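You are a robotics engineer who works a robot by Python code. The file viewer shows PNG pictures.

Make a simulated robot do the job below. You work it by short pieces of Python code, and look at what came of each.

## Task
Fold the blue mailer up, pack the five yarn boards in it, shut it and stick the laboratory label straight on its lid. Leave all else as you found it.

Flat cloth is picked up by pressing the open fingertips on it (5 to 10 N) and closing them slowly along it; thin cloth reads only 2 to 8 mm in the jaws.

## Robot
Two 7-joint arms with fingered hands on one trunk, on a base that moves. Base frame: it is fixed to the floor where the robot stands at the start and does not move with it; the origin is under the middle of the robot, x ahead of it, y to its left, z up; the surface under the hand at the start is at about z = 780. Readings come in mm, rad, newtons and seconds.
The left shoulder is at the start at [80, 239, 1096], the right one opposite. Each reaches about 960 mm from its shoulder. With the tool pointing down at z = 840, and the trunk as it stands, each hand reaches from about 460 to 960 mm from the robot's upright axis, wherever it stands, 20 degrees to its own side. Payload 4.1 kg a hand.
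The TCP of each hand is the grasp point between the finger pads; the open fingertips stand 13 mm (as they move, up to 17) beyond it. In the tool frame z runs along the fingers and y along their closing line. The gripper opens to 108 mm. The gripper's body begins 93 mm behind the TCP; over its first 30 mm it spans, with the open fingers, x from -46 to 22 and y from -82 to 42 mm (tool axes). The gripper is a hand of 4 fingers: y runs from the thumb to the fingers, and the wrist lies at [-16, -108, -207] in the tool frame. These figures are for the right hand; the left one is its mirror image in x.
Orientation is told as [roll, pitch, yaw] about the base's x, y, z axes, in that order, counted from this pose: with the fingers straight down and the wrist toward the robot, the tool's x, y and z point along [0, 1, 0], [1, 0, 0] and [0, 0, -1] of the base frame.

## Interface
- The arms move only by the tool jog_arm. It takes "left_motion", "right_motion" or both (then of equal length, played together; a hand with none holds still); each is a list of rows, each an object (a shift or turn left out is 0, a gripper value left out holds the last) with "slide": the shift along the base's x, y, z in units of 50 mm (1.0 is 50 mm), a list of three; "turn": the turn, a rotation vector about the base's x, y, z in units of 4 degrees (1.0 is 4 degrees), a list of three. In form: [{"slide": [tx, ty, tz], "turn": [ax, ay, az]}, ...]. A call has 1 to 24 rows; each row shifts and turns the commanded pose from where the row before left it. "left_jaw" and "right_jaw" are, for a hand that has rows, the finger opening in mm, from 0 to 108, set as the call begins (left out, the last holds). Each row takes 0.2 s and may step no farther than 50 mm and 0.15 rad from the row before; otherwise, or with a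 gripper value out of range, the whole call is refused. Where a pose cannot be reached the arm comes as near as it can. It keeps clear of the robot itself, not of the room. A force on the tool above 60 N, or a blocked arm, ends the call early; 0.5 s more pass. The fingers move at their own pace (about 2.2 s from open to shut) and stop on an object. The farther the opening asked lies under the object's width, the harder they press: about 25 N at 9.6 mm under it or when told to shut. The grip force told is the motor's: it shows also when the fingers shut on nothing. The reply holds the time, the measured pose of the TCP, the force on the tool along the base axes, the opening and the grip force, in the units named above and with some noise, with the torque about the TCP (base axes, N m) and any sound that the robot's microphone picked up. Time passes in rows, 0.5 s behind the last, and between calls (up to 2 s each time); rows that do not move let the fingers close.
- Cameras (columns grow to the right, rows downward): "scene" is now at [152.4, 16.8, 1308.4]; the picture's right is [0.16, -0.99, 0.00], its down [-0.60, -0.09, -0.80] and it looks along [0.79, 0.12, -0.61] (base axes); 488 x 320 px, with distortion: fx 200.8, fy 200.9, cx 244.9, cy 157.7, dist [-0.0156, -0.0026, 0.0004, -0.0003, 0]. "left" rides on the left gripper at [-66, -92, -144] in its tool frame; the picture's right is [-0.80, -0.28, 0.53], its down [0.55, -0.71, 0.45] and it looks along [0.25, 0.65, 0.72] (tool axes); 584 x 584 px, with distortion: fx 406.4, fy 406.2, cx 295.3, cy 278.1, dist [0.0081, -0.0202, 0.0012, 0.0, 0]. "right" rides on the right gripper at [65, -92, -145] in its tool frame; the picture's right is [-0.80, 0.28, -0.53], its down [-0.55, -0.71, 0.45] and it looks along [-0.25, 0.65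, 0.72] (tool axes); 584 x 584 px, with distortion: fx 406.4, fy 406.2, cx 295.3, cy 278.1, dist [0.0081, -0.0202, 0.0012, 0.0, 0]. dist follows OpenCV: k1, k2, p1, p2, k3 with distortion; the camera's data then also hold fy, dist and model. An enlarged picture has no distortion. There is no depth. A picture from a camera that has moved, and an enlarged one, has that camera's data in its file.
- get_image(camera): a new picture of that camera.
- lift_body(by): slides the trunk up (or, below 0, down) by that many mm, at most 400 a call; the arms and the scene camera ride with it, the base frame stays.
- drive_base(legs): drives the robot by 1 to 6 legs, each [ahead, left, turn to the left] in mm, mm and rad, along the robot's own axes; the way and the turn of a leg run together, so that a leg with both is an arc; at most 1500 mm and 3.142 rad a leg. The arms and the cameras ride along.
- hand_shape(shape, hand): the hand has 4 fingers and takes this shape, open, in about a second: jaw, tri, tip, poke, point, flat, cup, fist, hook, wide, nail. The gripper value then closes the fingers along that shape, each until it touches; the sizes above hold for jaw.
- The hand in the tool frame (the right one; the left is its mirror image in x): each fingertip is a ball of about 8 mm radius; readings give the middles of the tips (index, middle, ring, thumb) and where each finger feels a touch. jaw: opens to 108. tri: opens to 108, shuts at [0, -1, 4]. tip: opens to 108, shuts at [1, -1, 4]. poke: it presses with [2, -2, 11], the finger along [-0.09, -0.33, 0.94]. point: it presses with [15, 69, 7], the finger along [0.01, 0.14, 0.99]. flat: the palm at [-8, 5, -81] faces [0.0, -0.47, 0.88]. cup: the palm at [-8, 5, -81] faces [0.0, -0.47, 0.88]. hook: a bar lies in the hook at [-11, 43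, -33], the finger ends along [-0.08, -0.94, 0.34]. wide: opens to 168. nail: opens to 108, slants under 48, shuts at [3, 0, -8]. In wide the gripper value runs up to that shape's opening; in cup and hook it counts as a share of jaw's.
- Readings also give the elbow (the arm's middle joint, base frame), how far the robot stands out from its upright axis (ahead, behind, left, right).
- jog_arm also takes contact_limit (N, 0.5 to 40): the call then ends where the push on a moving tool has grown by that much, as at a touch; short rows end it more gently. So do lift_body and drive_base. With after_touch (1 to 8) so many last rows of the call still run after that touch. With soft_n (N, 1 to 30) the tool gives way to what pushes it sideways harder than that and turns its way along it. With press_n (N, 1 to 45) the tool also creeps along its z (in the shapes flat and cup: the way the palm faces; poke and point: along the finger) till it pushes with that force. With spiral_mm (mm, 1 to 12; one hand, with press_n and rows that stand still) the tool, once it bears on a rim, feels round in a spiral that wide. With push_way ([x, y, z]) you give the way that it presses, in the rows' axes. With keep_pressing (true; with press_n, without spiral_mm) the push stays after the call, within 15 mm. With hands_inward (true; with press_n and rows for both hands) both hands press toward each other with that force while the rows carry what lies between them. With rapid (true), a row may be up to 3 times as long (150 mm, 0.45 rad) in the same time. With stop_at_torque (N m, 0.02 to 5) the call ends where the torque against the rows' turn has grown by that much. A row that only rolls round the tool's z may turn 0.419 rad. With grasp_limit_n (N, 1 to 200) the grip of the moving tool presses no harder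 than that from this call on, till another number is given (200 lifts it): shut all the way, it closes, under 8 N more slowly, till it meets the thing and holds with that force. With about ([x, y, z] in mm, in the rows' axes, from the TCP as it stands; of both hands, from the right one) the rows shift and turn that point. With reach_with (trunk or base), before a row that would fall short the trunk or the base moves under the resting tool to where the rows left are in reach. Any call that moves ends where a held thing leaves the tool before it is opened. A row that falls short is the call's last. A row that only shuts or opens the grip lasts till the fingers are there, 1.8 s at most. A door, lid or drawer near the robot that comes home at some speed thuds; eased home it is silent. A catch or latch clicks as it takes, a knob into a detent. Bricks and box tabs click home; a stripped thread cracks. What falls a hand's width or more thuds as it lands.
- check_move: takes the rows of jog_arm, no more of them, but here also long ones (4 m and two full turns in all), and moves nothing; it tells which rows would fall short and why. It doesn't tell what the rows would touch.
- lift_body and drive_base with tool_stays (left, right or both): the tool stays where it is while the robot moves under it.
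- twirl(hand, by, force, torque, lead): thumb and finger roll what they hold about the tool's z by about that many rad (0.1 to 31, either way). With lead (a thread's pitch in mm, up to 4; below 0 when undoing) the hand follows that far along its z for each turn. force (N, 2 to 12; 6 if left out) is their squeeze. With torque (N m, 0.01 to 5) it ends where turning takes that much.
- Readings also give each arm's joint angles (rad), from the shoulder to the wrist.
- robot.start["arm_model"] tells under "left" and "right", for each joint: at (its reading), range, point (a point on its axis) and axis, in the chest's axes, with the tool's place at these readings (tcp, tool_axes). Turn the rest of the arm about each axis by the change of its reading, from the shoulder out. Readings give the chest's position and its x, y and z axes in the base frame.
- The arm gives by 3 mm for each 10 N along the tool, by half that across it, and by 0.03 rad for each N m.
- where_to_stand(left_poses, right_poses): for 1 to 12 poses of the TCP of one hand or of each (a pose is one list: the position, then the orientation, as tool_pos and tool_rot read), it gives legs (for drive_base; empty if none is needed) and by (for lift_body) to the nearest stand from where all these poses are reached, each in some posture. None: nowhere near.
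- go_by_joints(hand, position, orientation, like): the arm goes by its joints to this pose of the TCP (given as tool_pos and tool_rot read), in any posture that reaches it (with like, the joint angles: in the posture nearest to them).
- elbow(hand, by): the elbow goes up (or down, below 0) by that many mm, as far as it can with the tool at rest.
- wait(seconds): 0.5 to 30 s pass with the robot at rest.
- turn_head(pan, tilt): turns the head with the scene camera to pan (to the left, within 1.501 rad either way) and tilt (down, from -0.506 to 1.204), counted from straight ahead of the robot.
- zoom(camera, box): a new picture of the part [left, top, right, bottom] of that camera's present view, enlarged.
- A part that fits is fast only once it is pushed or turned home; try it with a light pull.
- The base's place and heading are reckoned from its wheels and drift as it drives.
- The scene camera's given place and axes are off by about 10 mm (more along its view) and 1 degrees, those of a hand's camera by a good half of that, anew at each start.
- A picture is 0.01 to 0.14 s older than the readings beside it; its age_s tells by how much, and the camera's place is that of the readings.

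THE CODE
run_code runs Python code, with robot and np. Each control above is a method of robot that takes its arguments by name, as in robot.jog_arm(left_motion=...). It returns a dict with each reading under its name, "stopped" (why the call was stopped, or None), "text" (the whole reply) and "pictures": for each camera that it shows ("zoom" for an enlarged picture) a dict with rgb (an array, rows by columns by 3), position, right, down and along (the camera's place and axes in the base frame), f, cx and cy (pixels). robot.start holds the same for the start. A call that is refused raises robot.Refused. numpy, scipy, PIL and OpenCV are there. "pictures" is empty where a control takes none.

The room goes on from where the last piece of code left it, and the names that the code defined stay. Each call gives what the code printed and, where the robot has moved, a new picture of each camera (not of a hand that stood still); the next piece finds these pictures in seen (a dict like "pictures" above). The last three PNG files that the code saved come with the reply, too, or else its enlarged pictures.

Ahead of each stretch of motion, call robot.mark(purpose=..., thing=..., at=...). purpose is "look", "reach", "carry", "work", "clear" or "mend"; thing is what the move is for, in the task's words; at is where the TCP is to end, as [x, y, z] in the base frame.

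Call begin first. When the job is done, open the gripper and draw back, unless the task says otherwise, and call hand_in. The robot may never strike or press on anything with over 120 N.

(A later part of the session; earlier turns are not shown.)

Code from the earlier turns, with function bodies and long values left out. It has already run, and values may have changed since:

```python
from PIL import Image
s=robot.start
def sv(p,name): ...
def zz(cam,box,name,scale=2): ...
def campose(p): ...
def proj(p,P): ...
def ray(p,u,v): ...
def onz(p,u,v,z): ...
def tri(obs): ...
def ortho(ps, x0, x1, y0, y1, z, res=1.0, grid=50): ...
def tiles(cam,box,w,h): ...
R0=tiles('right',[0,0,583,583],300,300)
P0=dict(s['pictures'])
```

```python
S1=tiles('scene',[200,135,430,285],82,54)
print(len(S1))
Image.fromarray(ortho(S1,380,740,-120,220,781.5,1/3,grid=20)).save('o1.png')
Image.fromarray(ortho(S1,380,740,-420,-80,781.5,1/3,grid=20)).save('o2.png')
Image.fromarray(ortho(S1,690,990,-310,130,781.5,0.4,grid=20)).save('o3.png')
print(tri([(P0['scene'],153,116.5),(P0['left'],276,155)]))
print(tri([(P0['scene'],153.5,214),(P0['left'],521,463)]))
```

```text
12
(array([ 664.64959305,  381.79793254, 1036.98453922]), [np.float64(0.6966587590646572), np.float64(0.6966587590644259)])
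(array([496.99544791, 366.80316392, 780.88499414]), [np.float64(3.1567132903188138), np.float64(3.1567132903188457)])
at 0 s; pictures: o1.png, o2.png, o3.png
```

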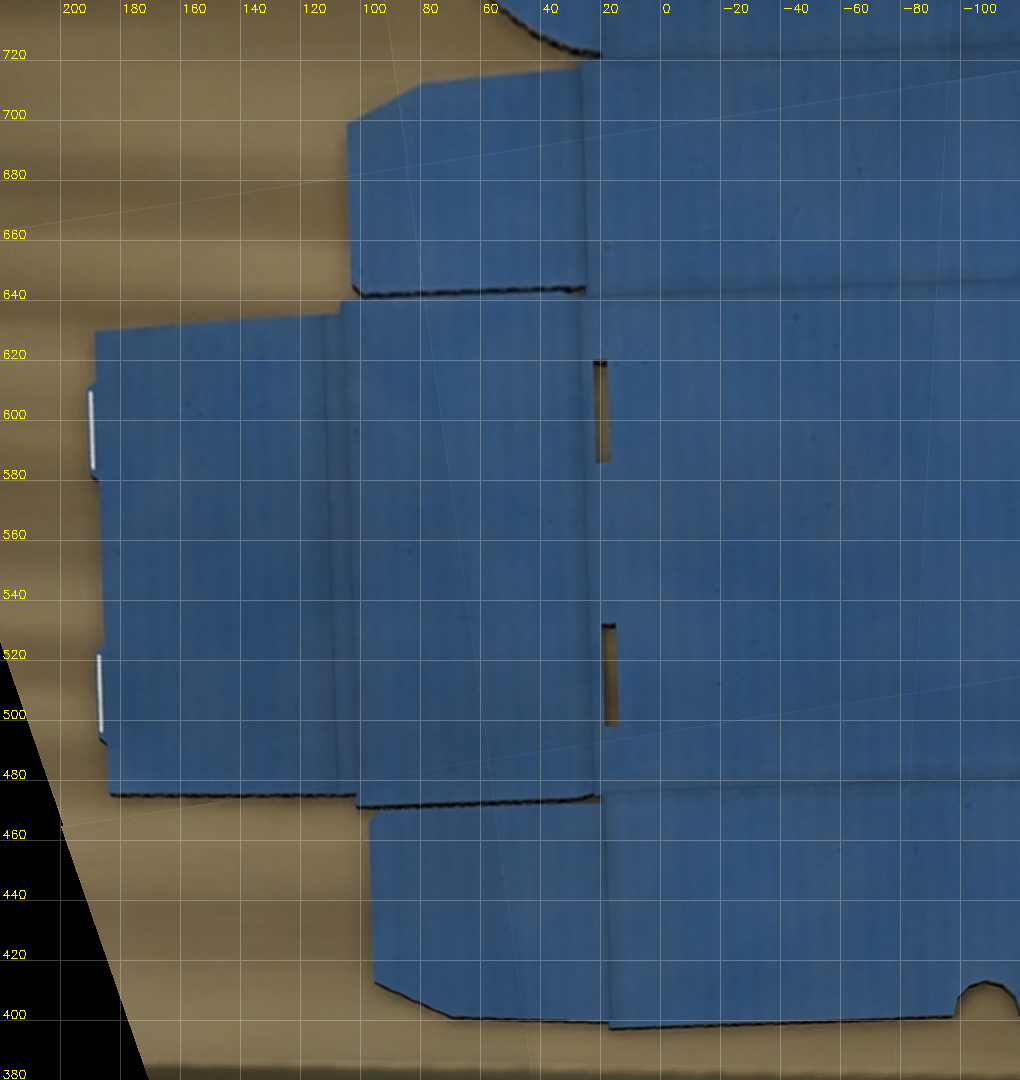

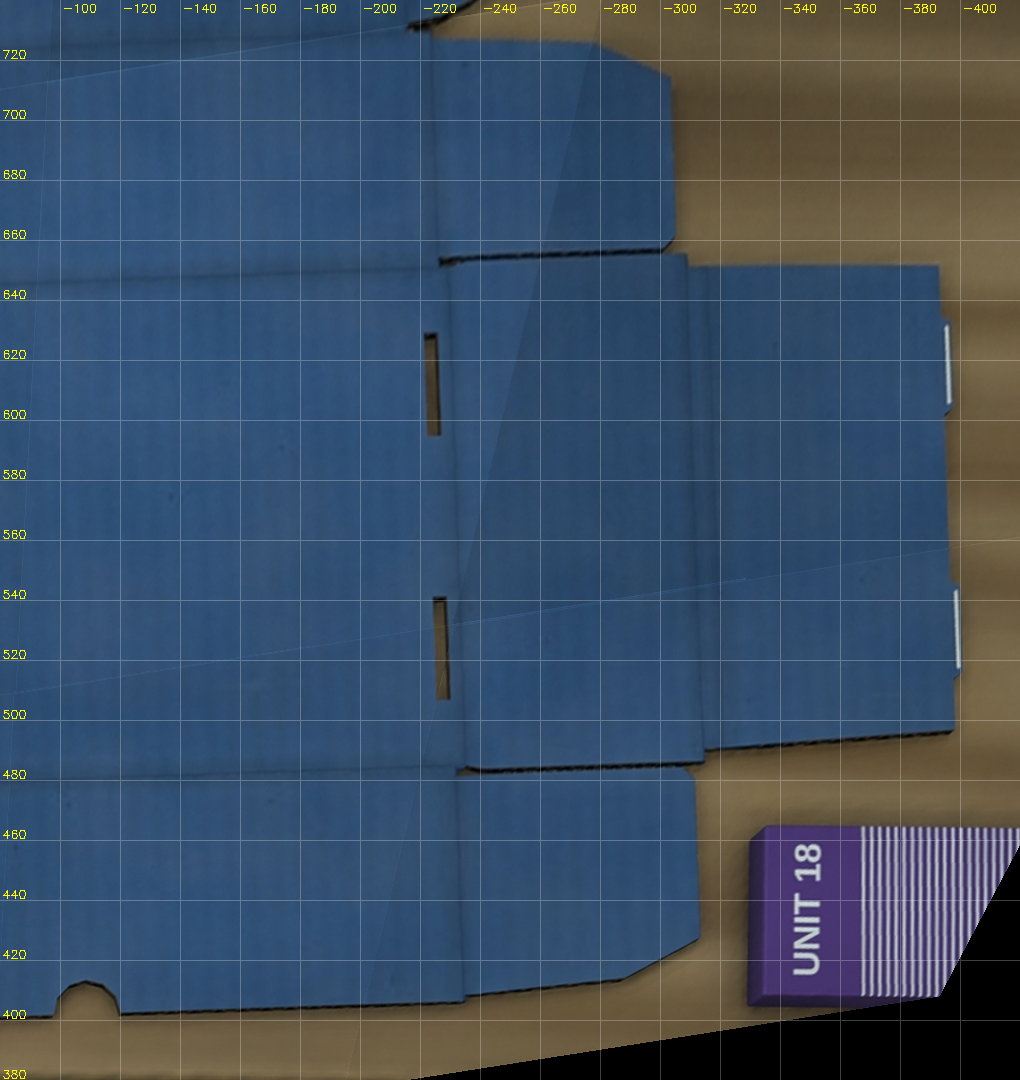

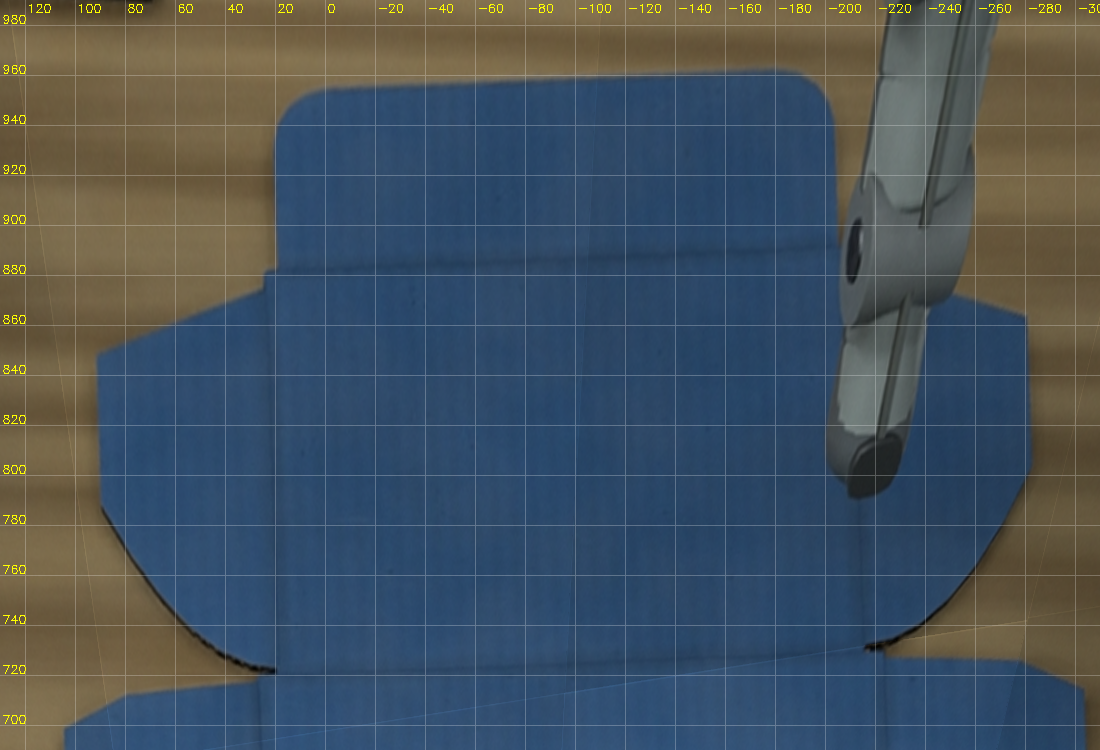

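```python
from scipy.spatial.transform import Rotation as Rot, Slerp
from scipy.optimize import least_squares
R0t=np.array([[0,1,0],[1,0,0],[0,0,-1]],float).T  # columns: tool axes in base
def rpy2R(rpy): return Rot.from_euler('xyz',rpy).as_matrix()@R0t
def R2rpy(R): return Rot.from_matrix(R@R0t.T).as_euler('xyz')
def rx(a): return Rot.from_euler('x',a,degrees=True).as_matrix()
def ry(a): return Rot.from_euler('y',a,degrees=True).as_matrix()
def rz(a): return Rot.from_euler('z',a,degrees=True).as_matrix()
def ori(yaw=0,fwd=0,side=0):
    # fwd>0: fingers tip forward (away from the wrist); side>0: roll about the hand's heading (fingers tip to its left); then yaw
    return rz(yaw)@rx(side)@ry(-fwd)@R0t
AM={h:{k:np.array(v) for k,v in s['arm_model'][h].items()} for h in ('left','right')}
def rodr(ax,a):
    ax=ax/np.linalg.norm(ax); K=np.array([[0,-ax[2],ax[1]],[ax[2],0,-ax[0]],[-ax[1],ax[0],0]])
    return np.eye(3)+np.sin(a)*K+(1-np.cos(a))*K@K
def fk(h,q,chest):
    m=AM[h]; Rc=np.eye(3); t=np.zeros(3); pts=[];axs=[]
    for i in range(7):
        pts.append(Rc@m['point'][i]+t); axs.append(Rc@m['axis'][i])
        Ri=rodr(m['axis'][i],q[i]-m['at'][i]); ti=m['point'][i]-Ri@m['point'][i]
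        t=Rc@ti+t; Rc=Rc@Ri
    p=Rc@m['tcp']+t; R=Rc@m['tool_axes'].T
    Cp,CR=chest
    return CR@p+Cp, CR@R, np.array(pts)@CR.T+Cp, np.array(axs)@CR.T
def chest_of(r): return np.array(r['chest position']),np.array(r['chest axes']).T
for h in ('left','right'):
    p,R,pts,axs=fk(h,s[h+'_joint angles'],chest_of(s)); print(p,s[h+'_tool_pos'],R2rpy(R)); print(pts.round(0)); print('tool frame',((pts-p)@R).round(0)[-3:])
def ik(h,p,R,chest,q0,iters=60,center=0.0):
    q=np.array(q0,float); lo,hi=AM[h]['range'].T; lo=lo+0.03; hi=hi-0.03
    for it in range(iters):
        pp,RR,pts,axs=fk(h,q,chest)
        e=np.r_[(p-pp)/300,Rot.from_matrix(R@RR.T).as_rotvec()]
        J=np.r_[np.cross(axs,pp-pts).T/300,axs.T]
        if np.linalg.norm(e)<1e-4 and (center==0 or it>25): break
        act=np.ones(7,bool)
        for _ in range(3):
            Ja=J*act; Jp=Ja.T@np.linalg.inv(Ja@Ja.T+1e-3*np.eye(6))
            dq=Jp@e
            if center and it<iters-15:
                u=(q-(lo+hi)/2)/((hi-lo)/2); dq+=(np.diag(act*1.)-Jp@Ja)@(-center*u**5)
            bad=((q+dq>hi)&(q>=hi-1e-6))|((q+dq<lo)&(q<=lo+1e-6))
            if not (bad&act).any(): break
            act&=~bad
        n=np.abs(dq).max(); dq*=min(1,0.3/max(n,1e-9))
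        q=np.clip(q+dq,lo,hi)
    pp,RR,pts,axs=fk(h,q,chest)
    return q,np.linalg.norm(p-pp),np.degrees(np.linalg.norm(Rot.from_matrix(R@RR.T).as_rotvec())),pts
np.set_printoptions(suppress=True,precision=2,linewidth=160)
print(R2rpy(ori(0,20,0)),ori(0,20,0)[:,2],ori(0,0,20)[:,2])
```

```text
[ 527.47191531  417.06754981 1036.441791  ] [530.6, 416.2, 1032.6] [-0.00051184 -0.00346091 -0.00024584]
[[  71.  167. 1093.]
 [  80.  240. 1096.]
 [ 106.  350. 1077.]
 [ 192.  604. 1048.]
 [ 269.  549. 1106.]
 [ 418.  433. 1243.]
 [ 452.  433. 1199.]]
tool frame [[ 132. -259.  -70.]
 [  16. -108. -207.]
 [  16.  -75. -163.]]
[ 551.27239603  -88.58928722 1030.79589225] [554.7, -88.5, 1029.0] [ 0.00013554 -0.00188824  0.0010411 ]
[[  71. -164. 1094.]
 [  92. -232. 1113.]
 [ 184. -299. 1130.]
 [ 414. -431. 1180.]
 [ 459. -337. 1217.]
 [ 443. -105. 1238.]
 [ 476. -105. 1194.]]
tool frame [[-249.  -92. -186.]
 [ -16. -108. -207.]
 [ -16.  -75. -163.]]
[ 0.   -0.35  0.  ] [ 0.34  0.   -0.94] [ 0.    0.34 -0.94]
at 0 s; pictures: none, as the robot has not moved
```

```python
Rr=rpy2R(s['right_tool_rot']); pr=np.array(s['right_tool_pos'])
def onplane_tool(p,u,v,tp,tR,x):
    C,d=ray(p,u,v); C=(C-tp)@tR; d=d@tR
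    return C+d*(x-C[0])/d[0]
def zpx(box,size,u,v): return box[0]+u/size*(box[2]-box[0]),box[1]+v/size*(box[3]-box[1])
b3=[285,200,425,340]; b2=[200,460,320,580]
for n,(u,v),x in [('idx DIP',zpx(b3,876,190,310),18),('idx PIP',zpx(b3,876,350,198),19),('idx tip',zpx(b3,876,165,420),9.4),('mid tip',zpx(b3,876,335,530),-10.4),('ring tip',zpx(b3,876,525,615),-28),('idx MCP',(440,215),12),
   ('th IP',zpx(b2,876,492,232),3),('th MCP',(318,432),6),('th nail',zpx(b2,876,410,675),-7),('th base',(465,330),0)]:
    print(n,onplane_tool(P0['right'],u,v,pr,Rr,x))
tips=np.array(s['right_fingertips'])@Rr.T+pr
print(proj(P0['right'],tips),zpx(b3,876,165,420),zpx(b3,876,335,530),zpx(b3,876,525,615))
print(proj(P0['scene'],tips))
# reach tests, robot centred on the box
for dist in (555,620,680):
  ch=(np.array([555-dist+4.5,-100,1093.]),np.eye(3))
  print('dist',dist)
  for name,h,p,o in [('front nail','right',[420,-130,782],ori(0,0)),('front nail yaw30','right',[420,-130,782],ori(30,0)),
     ('hold floor','left',[580,-60,793],ori(-70,0)),('hold floor90','left',[580,-60,793],ori(-90,0)),
     ('side nail','right',[565,-375,782],ori(90,0)),('side nail idx','right',[565,-375,782],ori(-90,0)),('back nail','right',[930,-100,782],ori(0,0)),
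     ('roll in','right',[560,-200,800],ori(90,-25)),('roll in2','right',[560,-200,800],ori(90,25)),('side flat','right',[560,-300,830],ori(0,50,0)),('side flat roll','right',[560,-300,830],ori(0,50,60))]:
    q,ep,er,pts=ik(h,np.array(p,float),o,ch,s[h+'_joint angles'],iters=120,center=0.1)
    print(' ',name,round(ep,1),round(er,1),q,'elbow',pts[3].round(0))
```

```text
idx DIP [ 18.    43.44 -19.05]
idx PIP [ 19.    36.24 -42.18]
idx tip [ 9.4  51.52  0.06]
mid tip [-10.4   56.09   3.71]
ring tip [-28.    56.17  -1.12]
idx MCP [ 12.    10.64 -89.31]
th IP [  3.   -57.79 -15.87]
th MCP [  6.   -44.27 -42.27]
th nail [ -7.   -71.79  -0.78]
th base [  0.   -23.71 -88.42]
[[311.75 258.75]
 [340.23 278.18]
 [368.56 291.98]
 [261.95 516.35]] (311.36986301369865, 267.1232876712329) (338.53881278538813, 284.70319634703196) (368.90410958904107, 298.28767123287673)
[[308.55 141.37]
 [316.3  141.91]
 [323.54 141.24]
 [321.8  171.71]]
dist 555
  front nail 0.0 0.0 [ 1.79  0.48 -1.85  2.27 -2.27  1.39 -0.81] elbow [ 466. -349. 1204.]
  front nail yaw30 0.0 0.0 [ 1.39  0.78 -1.5   2.34 -2.43  1.27 -1.65] elbow [ 440. -496. 1096.]
  hold floor 0.0 0.0 [ 0.84  0.7  -0.86  2.02  1.13 -1.19  0.04] elbow [371. 325. 924.]
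  hold floor90 0.0 0.0 [ 0.9   0.69 -0.84  1.89  1.42 -1.24 -0.4 ] elbow [386. 314. 940.]
  side nail 13.0 3.7 [ 1.9   0.93 -2.54  1.6  -2.83 -0.68 -2.1 ] elbow [ 401. -513. 1258.]
  side nail idx 0.0 0.0 [ 1.5   0.92 -1.71  1.67 -1.81  1.7  -0.5 ] elbow [ 421. -531. 1144.]
  back nail 68.9 2.5 [ 1.31  0.08 -0.33  0.36 -2.83  0.96 -2.77] elbow [ 458. -265. 1018.]
  roll in 46.6 15.7 [ 2.14  0.48 -2.54  1.88 -1.59  0.1  -2.97] elbow [ 423. -326. 1316.]
  roll in2 0.0 0.0 [ 1.76  0.87 -2.28  1.6  -2.53 -0.73 -2.27] elbow [ 424. -500. 1217.]
  side flat 16.7 4.5 [ 1.88  0.28 -2.54  2.31 -2.83  1.98 -0.15] elbow [ 463. -280. 1202.]
  side flat roll 0.0 0.0 [-0.2   0.05  0.13  2.17 -2.63  0.48 -2.48] elbow [  23. -365.  713.]
dist 620
  front nail 0.0 0.0 [ 1.5   0.66 -1.56  2.13 -2.33  1.47 -1.24] elbow [ 396. -442. 1119.]
  front nail yaw30 0.0 0.0 [ 1.27  0.82 -1.35  2.15 -2.36  1.18 -1.94] elbow [ 360. -522. 1065.]
  hold floor 0.0 0.0 [ 0.93  0.65 -0.86  1.78  1.22 -1.16 -0.11] elbow [331. 298. 940.]
  hold floor90 0.0 0.0 [ 0.99  0.61 -0.83  1.63  1.5  -1.26 -0.57] elbow [347. 281. 955.]
  side nail 5.4 2.2 [ 1.84  0.82 -2.54  1.33 -2.83 -0.85 -2.02] elbow [ 362. -479. 1237.]
  side nail idx 0.0 0.0 [ 1.47  0.84 -1.65  1.43 -1.85  1.7  -0.68] elbow [ 369. -509. 1129.]
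  back nail 140.8 5.2 [ 1.29  0.06 -0.34  0.36 -2.83  0.94 -2.81] elbow [ 391. -262. 1011.]
  roll in 58.6 20.5 [ 2.1   0.47 -2.54  1.76 -1.62  0.1  -2.97] elbow [ 366. -328. 1301.]
  roll in2 0.0 0.0 [ 1.74  0.76 -2.3   1.33 -2.54 -0.88 -2.17] elbow [ 379. -464. 1200.]
  side flat 20.6 7.9 [ 0.05  0.37  0.04  2.13 -2.83  0.66 -2.97] elbow [  57. -479.  738.]
  side flat roll 0.0 0.0 [-0.04  0.06  0.16  2.02 -2.67  0.48 -2.46] elbow [  23. -367.  711.]
dist 680
  front nail 0.0 0.0 [ 1.45  0.69 -1.5   1.96 -2.32  1.39 -1.43] elbow [ 331. -458. 1106.]
  front nail yaw30 0.0 0.0 [ 1.3   0.82 -1.36  1.96 -2.27  1.05 -2.08] elbow [ 302. -519. 1074.]
  hold floor 0.0 0.0 [ 1.02  0.57 -0.85  1.52  1.3  -1.15 -0.28] elbow [295. 264. 957.]
  hold floor90 0.0 0.0 [ 1.09  0.52 -0.82  1.33  1.55 -1.28 -0.74] elbow [311. 238. 974.]
  side nail 1.1 0.6 [ 1.77  0.7  -2.54  1.02 -2.83 -1.02 -1.95] elbow [ 324. -446. 1201.]
  side nail idx 0.0 0.0 [ 1.46  0.74 -1.6   1.16 -1.89  1.69 -0.85] elbow [ 324. -478. 1113.]
  back nail 207.7 7.7 [ 1.28  0.05 -0.34  0.36 -2.83  0.93 -2.84] elbow [ 328. -259. 1005.]
  roll in 69.8 24.9 [ 2.05  0.46 -2.54  1.65 -1.64  0.09 -2.97] elbow [ 313. -329. 1286.]
  roll in2 0.0 0.0 [ 1.69  0.64 -2.31  1.03 -2.55 -1.04 -2.05] elbow [ 335. -429. 1170.]
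  side flat 19.1 8.1 [ 0.19  0.38  0.01  1.95 -2.83  0.61 -2.97] elbow [  52. -479.  750.]
  side flat roll 0.0 0.0 [ 0.11  0.07  0.17  1.86 -2.69  0.46 -2.45] elbow [  21. -371.  717.]
at 0 s; pictures: none, as the robot has not moved
```

```python
def margin(h,q):
    lo,hi=AM[h]['range'].T; return np.minimum(q-lo,hi-q).min()
seedsR=[[0.8,0.7,-0.8,2.0,-1.2,1.2,0.0],[1.5,0.9,-1.0,2.0,-1.9,1.6,-1.8],[0.5,1.3,0.1,2.2,-1.3,1.6,-0.8]]
print(AM['left']['axis'],AM['right']['axis'])
tests=[('front nail',[420,-165,782],ori(10,0)),('front end',[545,-165,850],ori(10,0)),('back nail',[840,-230,782],ori(0,0)),('back up',[610,-230,1010],ori(0,0)),
 ('side nail',[565,-370,782],ori(90,0)),('side up',[560,-200,940],ori(90,0)),('roll in',[560,-215,810],ori(90,0)),('roll in-',[560,-215,810],ori(90,-15)),('side nail60',[565,-370,782],ori(60,0)),
 ('hold',[560,-180,793],ori(60,0)),('behind',[680,-200,830],ori(90,35))]
for bx in (0,-60):
 for dz in (0,120,220):
  ch=(np.array([bx+4.5,-100,1093.+dz]),np.eye(3))
  print('base x',bx,'dz',dz)
  for name,p,o in tests:
    best=None
    for sd in seedsR:
        q,ep,er,pts=ik('right',np.array(p,float),o,ch,sd,iters=70,center=0.15)
        sc=margin('right',q)-ep*0.1
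        if best is None or sc>best[0]: best=(sc,q,ep,pts)
    print('   %-12s %5.2f %5.1f'%(name,best[0],best[2]),best[1],best[3][3].round(0))
```

```text
[[ 0.   -0.95 -0.3 ]
 [ 0.89 -0.13  0.43]
 [-0.22 -0.96  0.16]
 [ 0.46 -0.25 -0.85]
 [-0.5   0.72 -0.48]
 [-0.57 -0.69 -0.44]
 [-0.61 -0.    0.79]] [[-0.   -0.96  0.29]
 [-0.04 -0.29 -0.95]
 [ 0.8  -0.59  0.15]
 [-0.32 -0.2   0.92]
 [ 0.15  0.95  0.26]
 [-0.76  0.28 -0.58]
 [ 0.61  0.   -0.79]]
base x 0 dz 0
   front nail    0.13   0.0 [ 1.56  0.73 -1.69  2.38 -2.42  1.43 -1.17] [ 453. -461. 1145.]
   front end     0.45   0.0 [ 1.5   0.89 -1.42  2.06 -2.19  1.27 -1.69] [ 427. -519. 1151.]
   back nail     0.56   0.0 [ 1.45  0.57 -1.57  0.8  -1.78  0.77 -2.44] [ 466. -418. 1090.]
   back up       0.67   0.0 [ 1.7   1.08 -1.32  1.85 -1.84  1.34 -1.95] [ 383. -556. 1234.]
   side nail     0.93   0.0 [ 0.9   1.19 -1.11  1.51 -1.05  1.07  1.81] [ 301. -651. 1039.]
   side up       0.68   0.0 [ 1.36  1.06 -1.26  1.66 -1.05  1.04  2.32] [ 386. -581. 1132.]
   roll in       0.79   0.0 [ 1.1   0.99 -1.21  1.62 -1.21  0.96  2.21] [ 376. -587. 1044.]
   roll in-      0.55   0.0 [ 1.19  0.89 -1.2   1.6  -1.46  1.18  2.45] [ 406. -550. 1055.]
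   side nail60   0.62   0.0 [ 1.04  1.35 -1.39  1.71 -1.15  0.61  2.38] [ 281. -670. 1096.]
   hold          0.18   0.0 [ 0.6   0.51 -0.34  1.8  -2.13  1.5   2.82] [ 321. -493.  838.]
   behind        0.92   0.0 [ 0.96  0.77 -1.08  1.06 -0.51  1.08  1.45] [ 388. -535.  965.]
base x 0 dz 120
   front nail    0.15   0.0 [ 1.3   0.63 -1.79  2.22 -2.71  1.41 -1.19] [ 448. -460. 1155.]
   front end     0.42   0.0 [ 1.37  0.78 -1.59  1.98 -2.44  1.16 -1.56] [ 439. -498. 1208.]
   back nail     0.45   0.0 [ 1.28  0.41 -1.57  0.53 -1.77  0.61 -2.55] [ 460. -377. 1127.]
   back up       0.61   0.0 [ 1.51  1.01 -1.38  1.91 -2.08  1.25 -1.81] [ 402. -555. 1289.]
   side nail     1.01   0.0 [ 0.75  1.04 -1.11  1.33 -1.11  0.99  1.65] [ 301. -628. 1087.]
   side up       0.75   0.0 [ 1.13  0.97 -1.22  1.62 -1.22  0.96  2.25] [ 384. -578. 1170.]
   roll in       0.93   0.0 [ 0.91  0.86 -1.19  1.47 -1.32  0.89  2.07] [ 362. -568. 1084.]
   roll in-      0.65   0.0 [ 0.97  0.77 -1.14  1.48 -1.64  1.12  2.35] [ 388. -535. 1085.]
   side nail60   0.78   0.0 [ 0.84  1.19 -1.37  1.55 -1.16  0.5   2.22] [ 290. -654. 1137.]
   hold          0.36   0.0 [ 1.64  0.69 -2.2   1.66 -2.2   0.07 -2.27] [ 456. -448. 1281.]
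   behind        0.73   0.0 [ 0.87  0.59 -1.1   0.77 -0.5   1.17  1.23] [ 383. -487. 1026.]
base x 0 dz 220
   front nail    0.03   0.0 [ 1.35  0.39 -2.13  1.99 -2.83  1.26 -0.86] [ 463. -371. 1238.]
   front end     0.23   0.0 [ 1.21  0.68 -1.64  1.83 -2.63  1.09 -1.53] [ 434. -484. 1235.]
   back nail    -1.14  11.7 [ 1.1   0.15 -0.64  0.06 -2.39  0.46 -2.97] [ 436. -306. 1161.]
   back up       0.58   0.0 [ 1.36  0.93 -1.43  1.88 -2.28  1.18 -1.72] [ 412. -547. 1329.]
   side nail     1.05   0.0 [ 0.65  0.88 -1.11  1.09 -1.12  0.96  1.47] [ 301. -592. 1126.]
   side up       0.86   0.0 [ 0.96  0.87 -1.2   1.51 -1.32  0.9   2.15] [ 373. -565. 1201.]
   roll in       1.12   0.0 [ 0.77  0.73 -1.17  1.26 -1.34  0.85  1.88] [ 347. -539. 1121.]
   roll in-      0.80   0.0 [ 0.83  0.65 -1.12  1.29 -1.73  1.04  2.2 ] [ 369. -510. 1124.]
   side nail60   0.98   0.0 [ 0.65  1.   -1.25  1.32 -1.16  0.5   2.02] [ 280. -625. 1153.]
   hold          0.48   0.0 [ 0.41  0.47 -0.55  1.43 -2.17  1.01  2.52] [ 257. -486. 1007.]
   behind        0.25   0.0 [ 0.98  0.35 -2.1   0.29  0.52  1.36  0.84] [ 398. -397. 1103.]
base x -60 dz 0
   front nail    0.29   0.0 [ 1.49  0.81 -1.6   2.22 -2.38  1.31 -1.4 ] [ 381. -494. 1132.]
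   front end     0.65   0.0 [ 1.49  0.87 -1.42  1.86 -2.14  1.17 -1.85] [ 371. -513. 1146.]
   back nail    -0.15   1.8 [ 1.39  0.28 -1.15  0.16 -1.82  0.78 -2.97] [ 411. -318. 1049.]
   back up       0.73   0.0 [ 1.68  1.01 -1.34  1.64 -1.84  1.28 -2.09] [ 340. -536. 1224.]
   side nail     0.85   0.0 [ 0.99  1.07 -1.15  1.26 -1.01  1.15  1.72] [ 282. -618. 1032.]
   side up       0.81   0.0 [ 1.38  0.96 -1.26  1.42 -1.01  1.12  2.19] [ 350. -551. 1124.]
   roll in       0.93   0.0 [ 1.15  0.89 -1.22  1.38 -1.14  1.03  2.07] [ 339. -555. 1041.]
   roll in-      0.72   0.0 [ 1.25  0.81 -1.24  1.36 -1.38  1.19  2.28] [ 365. -521. 1060.]
   side nail60   0.69   0.0 [ 1.01  1.21 -1.26  1.49 -1.14  0.75  2.31] [ 253. -647. 1064.]
   hold          0.12   0.0 [ 0.95  0.8  -0.88  1.56 -1.77  1.03  2.89] [ 323. -548.  973.]
   behind        0.60   0.0 [ 1.09  0.6  -1.15  0.64 -0.44  1.28  1.36] [ 368. -466.  976.]
base x -60 dz 120
   front nail    0.21   0.0 [ 1.25  0.7  -1.67  2.07 -2.66  1.27 -1.39] [ 376. -486. 1152.]
   front end     0.51   0.0 [ 1.4   0.76 -1.6   1.78 -2.36  1.03 -1.69] [ 384. -488. 1214.]
   back nail    -2.34  23.7 [ 1.26  0.2  -1.22  0.06 -1.78  0.56 -2.97] [ 394. -302. 1107.]
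   back up       0.82   0.0 [ 1.51  0.95 -1.39  1.69 -2.04  1.17 -1.95] [ 355. -537. 1283.]
   side nail     0.92   0.0 [ 0.85  0.92 -1.14  1.08 -1.06  1.08  1.56] [ 282. -590. 1081.]
   side up       0.89   0.0 [ 1.18  0.88 -1.23  1.38 -1.14  1.03  2.11] [ 346. -547. 1166.]
   roll in       1.05   0.0 [ 0.97  0.77 -1.2   1.23 -1.22  0.96  1.92] [ 328. -534. 1084.]
   roll in-      0.82   0.0 [ 1.05  0.7  -1.2   1.23 -1.52  1.11  2.18] [ 352. -503. 1098.]
   side nail60   0.87   0.0 [ 0.84  1.06 -1.26  1.33 -1.14  0.64  2.13] [ 256. -626. 1109.]
   hold          0.31   0.0 [ 0.73  0.65 -0.8   1.41 -1.92  0.96  2.7 ] [ 288. -520. 1005.]
   behind       -0.19   2.2 [ 1.2   0.38 -2.54  0.38  0.96  1.42  0.9 ] [ 379. -395. 1076.]
base x -60 dz 220
   front nail    0.04   0.0 [ 1.13  0.59 -1.78  1.87 -2.82  1.16 -1.32] [ 368. -463. 1192.]
   front end     0.33   0.0 [ 1.25  0.65 -1.64  1.63 -2.53  0.95 -1.64] [ 382. -470. 1245.]
   back nail    -8.78  88.1 [ 1.12  0.11  0.04  0.06 -2.83  0.51 -2.97] [ 382. -308. 1175.]
   back up       0.65   0.0 [ 1.38  0.88 -1.45  1.66 -2.21  1.08 -1.86] [ 364. -528. 1329.]
   side nail     0.76   0.0 [ 0.76  0.74 -1.12  0.8  -1.06  1.06  1.35] [ 284. -544. 1123.]
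   side up       1.01   0.0 [ 1.02  0.78 -1.21  1.27 -1.22  0.97  1.99] [ 337. -532. 1201.]
   roll in       0.96   0.0 [ 0.85  0.63 -1.17  1.   -1.23  0.92  1.72] [ 315. -499. 1123.]
   roll in-      0.97   0.0 [ 0.93  0.57 -1.17  1.02 -1.59  1.03  2.03] [ 337. -473. 1137.]
   side nail60   1.06   0.0 [ 0.71  0.89 -1.21  1.09 -1.08  0.61  1.91] [ 252. -591. 1138.]
   hold          0.47   0.0 [ 0.74  0.61 -1.03  1.19 -1.76  0.69  2.53] [ 290. -502. 1093.]
   behind       -4.15  41.8 [ 1.09  0.33 -2.54  0.38  1.    1.36  0.78] [ 359. -390. 1134.]
at 0 s; pictures: none, as the robot has not moved
```

```python
seedsA=[[0.9,0.7,-0.86,2.0,1.2,-1.2,0.0],[1.3,0.9,-1.3,2.0,1.0,-1.4,1.2],[0.9,1.0,-1.1,1.5,2.0,-1.0,-1.2]]
for bx,dz in ((0,0),(0,100),(-40,50)):
  ch=(np.array([bx+4.5,-100,1093.+dz]),np.eye(3))
  print('base x',bx,'dz',dz)
  for name,p,o in tests:
    best=None
    for sd in seedsA:
        q,ep,er,pts=ik('right',np.array(p,float),o,ch,sd,iters=70,center=0.15)
        if q[5]>0: continue
        sc=margin('right',q)-ep*0.1
        if best is None or sc>best[0]: best=(sc,q,ep,pts)
    if best: print('   %-12s %5.2f %5.1f'%(name,best[0],best[2]),best[1],best[3][3].round(0))
```

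```text
base x 0 dz 0
   front nail   -0.55   5.8 [ 0.33  0.32 -0.93  2.48 -0.05 -1.98  0.89] [ 222. -427.  749.]
   front end     0.16   0.0 [ 1.2   0.86 -1.35  2.35  0.66 -1.51  1.59] [ 411. -540. 1047.]
   back nail     0.97   0.0 [ 1.23  0.56 -1.28  1.19  0.83 -1.02  1.06] [ 450. -439. 1017.]
   back up       0.29   0.0 [ 1.5   1.06 -1.2   2.22  1.12 -1.51  1.51] [ 390. -568. 1176.]
   side nail     0.63   0.0 [ 1.    1.26 -1.12  1.89  1.97 -0.97 -0.93] [ 301. -657. 1076.]
   side up       0.48   0.0 [ 1.12  0.96 -0.77  2.04  1.76 -1.27 -0.32] [ 384. -579. 1057.]
   roll in       0.50   0.0 [ 0.9   0.92 -0.86  2.01  1.57 -1.16 -0.45] [ 357. -586.  983.]
   roll in-      0.50   0.0 [ 1.1   0.88 -1.07  2.01  1.49 -1.27 -0.29] [ 395. -558. 1028.]
   side nail60   0.42   0.0 [ 0.57  1.18 -0.67  2.09  1.38 -1.   -0.18] [ 244. -669.  984.]
   hold          0.36   0.0 [ 0.8   0.84 -0.92  2.16  1.01 -1.14  0.29] [ 346. -571.  939.]
   behind        0.80   0.0 [ 0.83  0.67 -0.5   1.37  2.05 -1.2  -1.13] [ 373. -523.  923.]
base x 0 dz 100
   front nail    0.21   0.0 [ 0.2   0.41 -1.03  2.31 -0.15 -1.67  0.96] [ 169. -465.  843.]
   front end     0.31   0.0 [ 0.72  0.63 -1.1   2.2   0.32 -1.59  1.25] [ 340. -512.  970.]
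   back nail     0.84   0.0 [ 1.12  0.44 -1.31  0.99  0.73 -0.86  1.05] [ 439. -408. 1061.]
   back up       0.28   0.0 [ 1.25  0.98 -1.2   2.24  0.85 -1.51  1.53] [ 395. -570. 1187.]
   side nail     0.75   0.0 [ 0.91  1.15 -1.22  1.76  1.91 -0.85 -1.04] [ 312. -641. 1128.]
   side up       0.48   0.0 [ 0.96  0.91 -0.85  2.03  1.6  -1.18 -0.4 ] [ 369. -578. 1098.]
   roll in       0.61   0.0 [ 0.78  0.83 -0.93  1.91  1.45 -1.08 -0.57] [ 339. -572. 1030.]
   roll in-      0.60   0.0 [ 0.93  0.8  -1.11  1.91  1.31 -1.2  -0.36] [ 378. -546. 1061.]
   side nail60   0.55   0.0 [ 0.48  1.07 -0.76  1.96  1.26 -0.88 -0.28] [ 236. -652. 1034.]
   hold          0.50   0.0 [ 0.65  0.75 -0.97  2.02  0.86 -1.03  0.17] [ 314. -555.  979.]
   behind        0.77   0.0 [ 0.77  0.56 -0.5   1.16  2.01 -1.24 -1.34] [ 367. -491.  986.]
base x -40 dz 50
   front nail    0.15   0.0 [ 0.56  0.6  -1.17  2.37  0.13 -1.73  1.28] [ 252. -512.  876.]
   front end     0.35   0.0 [ 0.89  0.68 -1.08  2.16  0.5  -1.57  1.28] [ 340. -515.  977.]
   back nail     0.75   0.0 [ 1.24  0.37 -1.29  0.78  0.9  -0.84  0.88] [ 417. -369. 1045.]
   back up       0.41   0.0 [ 1.33  0.96 -1.13  2.1   0.96 -1.51  1.41] [ 366. -556. 1161.]
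   side nail     0.84   0.0 [ 0.96  1.12 -1.12  1.68  1.95 -1.   -1.04] [ 289. -630. 1086.]
   side up       0.62   0.0 [ 1.08  0.88 -0.83  1.89  1.71 -1.25 -0.45] [ 353. -561. 1081.]
   roll in       0.70   0.0 [ 0.89  0.83 -0.9   1.82  1.56 -1.14 -0.6 ] [ 327. -560. 1010.]
   roll in-      0.69   0.0 [ 1.05  0.79 -1.09  1.82  1.44 -1.25 -0.42] [ 361. -534. 1047.]
   side nail60   0.61   0.0 [ 0.6   1.06 -0.73  1.9   1.36 -0.97 -0.3 ] [ 228. -644. 1005.]
   hold          0.55   0.0 [ 0.78  0.76 -0.93  1.97  1.   -1.07  0.15] [ 308. -549.  964.]
   behind        0.71   0.0 [ 0.91  0.55 -0.51  1.02  2.05 -1.3  -1.34] [ 362. -474.  977.]
at 0 s; pictures: none, as the robot has not moved
```

```python
for bx,dz in ((-70,0),(-70,60),(-100,0)):
  ch=(np.array([bx+4.5,-100,1093.+dz]),np.eye(3))
  print('base x',bx,'dz',dz)
  for name,p,o in tests:
    best=None
    for sd in seedsA:
        q,ep,er,pts=ik('right',np.array(p,float),o,ch,sd,iters=70,center=0.15)
        if q[5]>0: continue
        sc=margin('right',q)-ep*0.1
        if best is None or sc>best[0]: best=(sc,q,ep,pts)
    if best: print('   %-12s %5.2f %5.1f'%(name,best[0],best[2]),best[1],best[3][3].round(0))
ST={'r':s}
LOG=[]
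def upd(r,show=True,hands=('left','right')):
    ST['r']=r; LOG.append({k:v for k,v in r.items() if k!='pictures'})
    if show:
        print('t',r.get('clock'),'stopped:',r.get('stopped'))
        for h in hands:
            print(' ',h,'pos',r[h+'_tool_pos'],'rpy',np.degrees(r[h+'_tool_rot']).round(1),'F',r[h+'_ft_force'],'T',r[h+'_ft_torque'],'w',r[h+'_width'],'g',r[h+'_grasp_force'])
        known=('clock','left_','right_','trunk travel','robot x','stands out','chest','head pan')
        for l in r['text'].split('\n'):
            if not l.startswith(known) or 'touch' in l or 'mean' in l: print('  >',l)
    return r
def pose(h,r=None):
    r=r or ST['r']; return np.array(r[h+'_tool_pos'],float),rpy2R(r[h+'_tool_rot'])
def tips(h,r=None):
    r=r or ST['r']; p,R=pose(h,r); return np.array(r[h+'_fingertips'])@R.T+p
def rows_from(poses,start):
    rows=[]; p0,Ra=start
    for p,R in poses:
        p=np.asarray(p,float)
        rows.append({'slide':[float(x) for x in (p-p0)/50],'turn':[float(x) for x in np.degrees(Rot.from_matrix(R@Ra.T).as_rotvec())/4]})
        p0,Ra=p,R
    return rows
from scipy.interpolate import PchipInterpolator
def path(start,wps,n=None,vmax=38,wmax=0.12,ease=True,smooth=True):
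    # wps: list of (p,R or None); flowing path through them, as n poses
    P=[np.asarray(start[0],float)];Rs=[start[1]]
    for p,R in wps: P.append(np.asarray(p,float)); Rs.append(Rs[-1] if R is None else R)
    c=[max(np.linalg.norm(P[i+1]-P[i])/vmax,Rot.from_matrix(Rs[i+1]@Rs[i].T).magnitude()/wmax,1e-3) for i in range(len(wps))]
    T=np.r_[0,np.cumsum(c)]
    if n is None: n=int(min(24,max(2,np.ceil(T[-1]*(1.15 if ease else 1))+(1 if ease else 0))))
    w=np.ones(n)
    if ease and n>=4: w[0]=0.55; w[-1]=0.4; w[-2]=0.8
    tt=np.clip(np.cumsum(w)/w.sum()*T[-1],0,T[-1])
    f=PchipInterpolator(T,np.array(P)) if (smooth and len(P)>2) else (lambda t:np.array([np.interp(t,T,np.array(P)[:,k]) for k in range(3)]).T)
    sl=Slerp(T,Rot.from_matrix(np.array(Rs)))
    return [(p,R) for p,R in zip(f(tt),sl(tt).as_matrix())]
def plan(left=None,right=None,n=None,starts=None,**kw):
    st={h:(starts or {}).get(h) or pose(h) for h in ('left','right')}
    w={'left':left,'right':right}
    if n is None: n=max(len(path(st[h],w[h],**kw)) for h in w if w[h] is not None)
    return {h+'_motion':rows_from(path(st[h],w[h],n=n,**kw),st[h]) for h in w if w[h] is not None}
def jog(m,**kw): return upd(robot.jog_arm(**m,**kw))
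def chk(m): 
    r=robot.check_move(**m); print(r['text'][:900]); return r
def rel(d,n,turn=(0,0,0)): return [{'slide':[float(x)/50/n for x in d],'turn':[float(x)/4/n for x in turn]} for _ in range(n)]
L0=tiles('left',[260,0,583,330],170,170)
```

```text
base x -70 dz 0
   front nail    0.10   0.0 [ 0.9   0.75 -1.32  2.41  0.39 -1.65  1.54] [ 304. -536.  938.]
   front end     0.39   0.0 [ 1.04  0.73 -1.09  2.12  0.66 -1.54  1.3 ] [ 337. -517.  983.]
   back nail     0.44   0.0 [ 1.37  0.26 -1.33  0.47  1.15 -0.81  0.65] [ 397. -311. 1033.]
   back up       0.53   0.0 [ 1.55  0.99 -1.29  1.98  1.12 -1.39  1.38] [ 336. -545. 1183.]
   side nail     0.89   0.0 [ 1.03  1.09 -1.05  1.6   1.97 -1.12 -1.02] [ 274. -620. 1049.]
   side up       0.75   0.0 [ 1.32  0.94 -1.02  1.76  1.91 -1.17 -0.53] [ 338. -553. 1112.]
   roll in       0.78   0.0 [ 0.99  0.82 -0.87  1.74  1.64 -1.21 -0.62] [ 319. -549.  990.]
   roll in-      0.77   0.0 [ 1.29  0.84 -1.27  1.74  1.65 -1.14 -0.47] [ 354. -525. 1078.]
   side nail60   0.67   0.0 [ 0.72  1.06 -0.71  1.85  1.45 -1.05 -0.31] [ 224. -638.  978.]
   hold          0.60   0.0 [ 0.89  0.77 -0.9   1.92  1.12 -1.11  0.13] [ 304. -544.  948.]
   behind        0.64   0.0 [ 1.03  0.53 -0.48  0.89  2.05 -1.36 -1.32] [ 357. -455.  965.]
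base x -70 dz 60
   front nail    0.23   0.0 [ 0.59  0.61 -1.16  2.28  0.18 -1.64  1.27] [ 233. -515.  896.]
   front end     0.46   0.0 [ 0.87  0.65 -1.04  2.05  0.49 -1.52  1.2 ] [ 311. -504.  977.]
   back nail    -1.33  18.9 [ 1.4   0.29 -1.9   0.59  1.51 -0.58  0.86] [ 398. -326. 1092.]
   back up       0.51   0.0 [ 1.41  0.96 -1.27  2.    0.98 -1.39  1.41] [ 341. -548. 1193.]
   side nail     0.92   0.0 [ 0.97  1.03 -1.09  1.53  1.94 -1.06 -1.1 ] [ 277. -610. 1080.]
   side up       0.75   0.0 [ 1.26  0.93 -1.09  1.76  1.85 -1.08 -0.57] [ 336. -554. 1146.]
   roll in       0.83   0.0 [ 0.92  0.77 -0.89  1.68  1.58 -1.16 -0.68] [ 310. -541. 1018.]
   roll in-      0.82   0.0 [ 1.21  0.8  -1.3   1.69  1.58 -1.08 -0.5 ] [ 353. -519. 1103.]
   side nail60   0.74   0.0 [ 0.66  1.   -0.75  1.78  1.39 -0.98 -0.37] [ 219. -627. 1008.]
   hold          0.67   0.0 [ 0.8   0.72 -0.93  1.85  1.04 -1.04  0.07] [ 289. -534.  973.]
   behind        0.55   0.0 [ 1.01  0.4  -0.31  0.7   1.86 -1.46 -1.46] [ 359. -417. 1003.]
base x -100 dz 0
   front nail    0.18   0.0 [ 0.92  0.76 -1.28  2.33  0.43 -1.59  1.49] [ 278. -535.  944.]
   front end     0.49   0.0 [ 1.04  0.7  -1.05  2.02  0.66 -1.5   1.22] [ 311. -506.  979.]
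   back nail    -3.63  40.4 [ 1.43  0.26 -1.74  0.45  1.57 -0.7   0.65] [ 369. -307. 1044.]
   back up       0.64   0.0 [ 1.56  0.95 -1.29  1.87  1.12 -1.36  1.32] [ 315. -532. 1181.]
   side nail     0.83   0.0 [ 1.05  1.02 -1.02  1.46  1.97 -1.18 -1.07] [ 264. -599. 1041.]
   side up       0.79   0.0 [ 1.34  0.88 -1.01  1.63  1.92 -1.22 -0.6 ] [ 320. -534. 1108.]
   roll in       0.91   0.0 [ 1.18  0.85 -1.12  1.6   1.83 -1.06 -0.73] [ 311. -540. 1049.]
   roll in-      0.84   0.0 [ 1.31  0.79 -1.26  1.61  1.69 -1.17 -0.55] [ 334. -507. 1077.]
   side nail60   0.79   0.0 [ 0.77  1.01 -0.73  1.73  1.47 -1.07 -0.37] [ 215. -621.  977.]
   hold          0.71   0.0 [ 0.93  0.73 -0.9   1.8   1.16 -1.1   0.05] [ 286. -529.  953.]
   behind        0.28   0.5 [ 1.23  0.33 -0.04  0.36  1.6  -1.58 -1.54] [ 363. -375. 1019.]
at 0 s; pictures: 056_zoom.png, 057_zoom.png, 058_zoom.png
```

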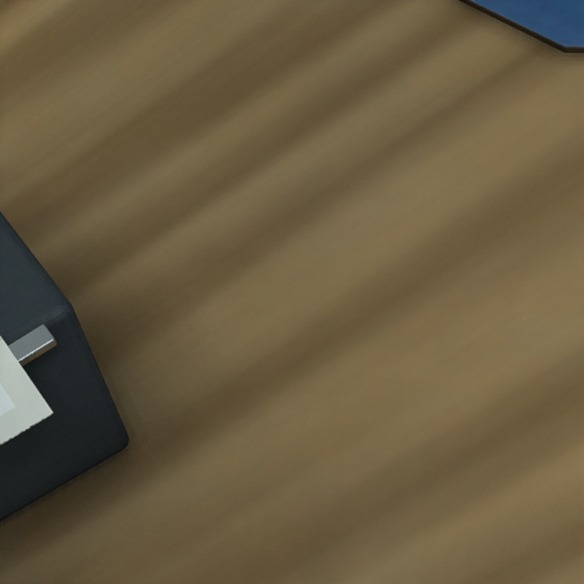

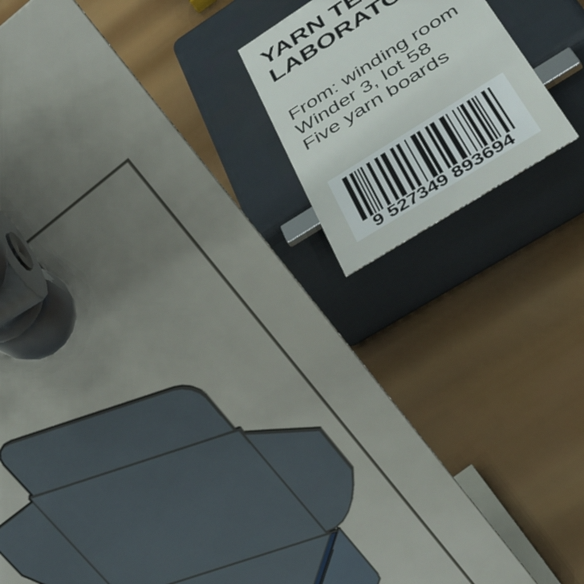

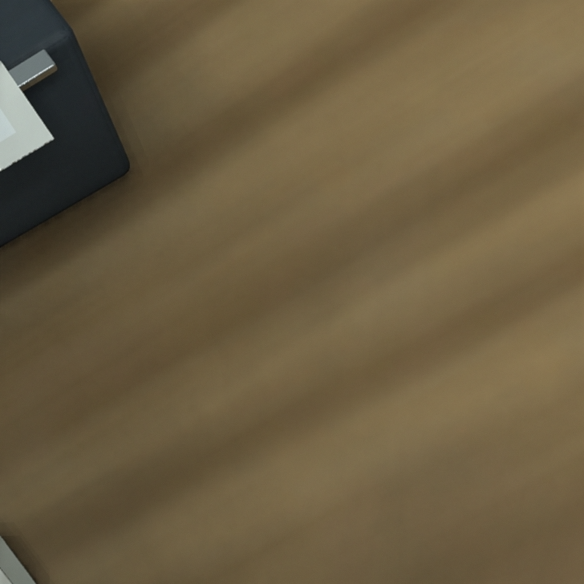

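```python
robot.mark(purpose='reach',thing='blue mailer',at=[420,-160,800])
upd(robot.drive_base(legs=[[-30,-100,0]]))
upd(robot.turn_head(pan=0.0,tilt=0.75),show=False)
print(ST['r']['robot x, y, heading'],ST['r']['chest position'])
```

```text
t 1.8 stopped: None
  left pos [500.7, 317.5, 1033.0] rpy [-0.2  0.1 -0.1] F [0.1, -0.3, -0.8] T [-0.04, 0.03, 0.04] w 107.8 g 0.1
  right pos [525.5, -187.9, 1028.2] rpy [-0.3  0.2 -0.1] F [-0.8, 0.3, -0.3] T [-0.02, -0.05, 0.01] w 107.7 g 0.1
[-27.6, -100.4, 0.003] [-27.0, -99.5, 1093.8]
at 3 s; pictures: scene, right, left
```

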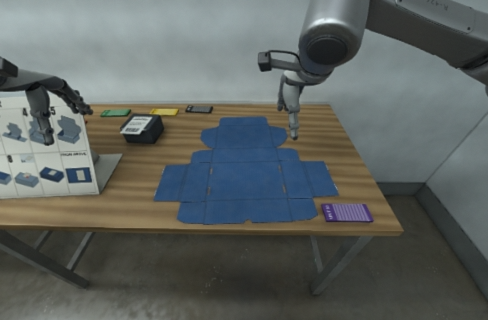

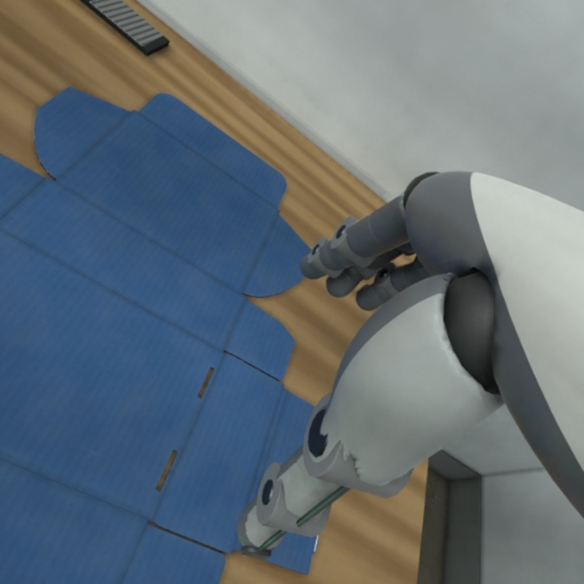

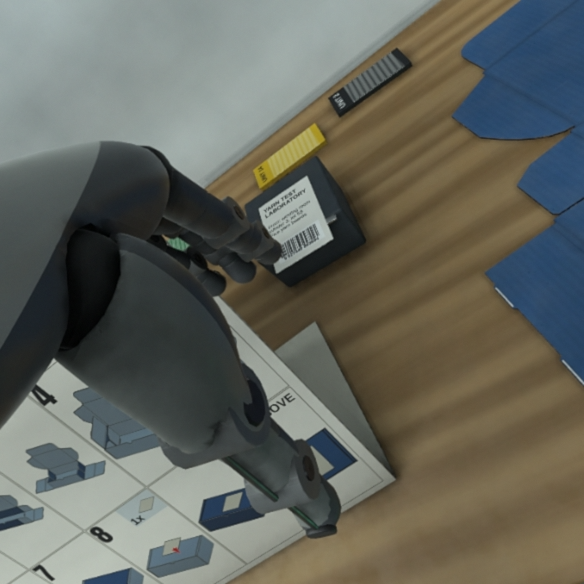

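```python
VIEWS=[dict(cam='scene',base=P0['scene'],tiles=S1,st=0),dict(cam='right',base=P0['right'],tiles=R0,st=0)]
def grab(cam,box,w,h,st=1):
    b=robot.get_image(camera=cam)['pictures'][cam]
    v=dict(cam=cam,base=b,tiles=tiles(cam,box,w,h),st=st); VIEWS.append(v); return v
grab('scene',[150,110,345,230],82,54); grab('right',[0,60,360,583],200,200); grab('left',[400,0,583,400],183,183)
Image.fromarray(ortho(VIEWS[2]['tiles'],380,980,-420,220,781.5,0.6,grid=50)).save('o1.png')
robot.mark(purpose='reach',thing='blue mailer, front wall',at=[420,-165,830])
upd(robot.hand_shape(shape='nail',hand='right'))
print(ST['r']['right_fingertips'])
m=plan(left=[([560,120,960],ori(-45)),([585,-30,850],ori(-80))],right=[([425,-165,835],ori(2))])
print(len(m['left_motion'])); chk(m)
```

```text
t 3.8 stopped: None
  left pos [500.5, 317.0, 1033.3] rpy [-0.2  0.1 -0.1] F [-0.1, 0.5, 0.7] T [-0.02, 0.0, 0.02] w 107.8 g 0.1
  right pos [525.3, -188.3, 1028.3] rpy [-0.2  0.2 -0.1] F [-0.6, -0.5, 0.0] T [-0.03, -0.02, -0.02] w 99.9 g 0.1
[[0.0, 61.0, 2.9], [-10.3, -3.7, -45.6], [-27.0, -7.5, -57.3], [-6.4, -61.0, 1.8]]
15
every row is in reach
left fingertips at the last pose, as now bent (base frame): [[586.0, -93.0, 847.0], [605.0, -91.0, 847.0], [623.0, -88.0, 851.0], [581.0, 30.0, 849.0]]
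right fingertips at the last pose, as now bent (base frame): [[485.0, -166.0, 833.0], [420.0, -178.0, 883.0], [417.0, -195.0, 894.0], [363.0, -177.0, 834.0]]
at 4 s; pictures: scene, right, o1.png
```

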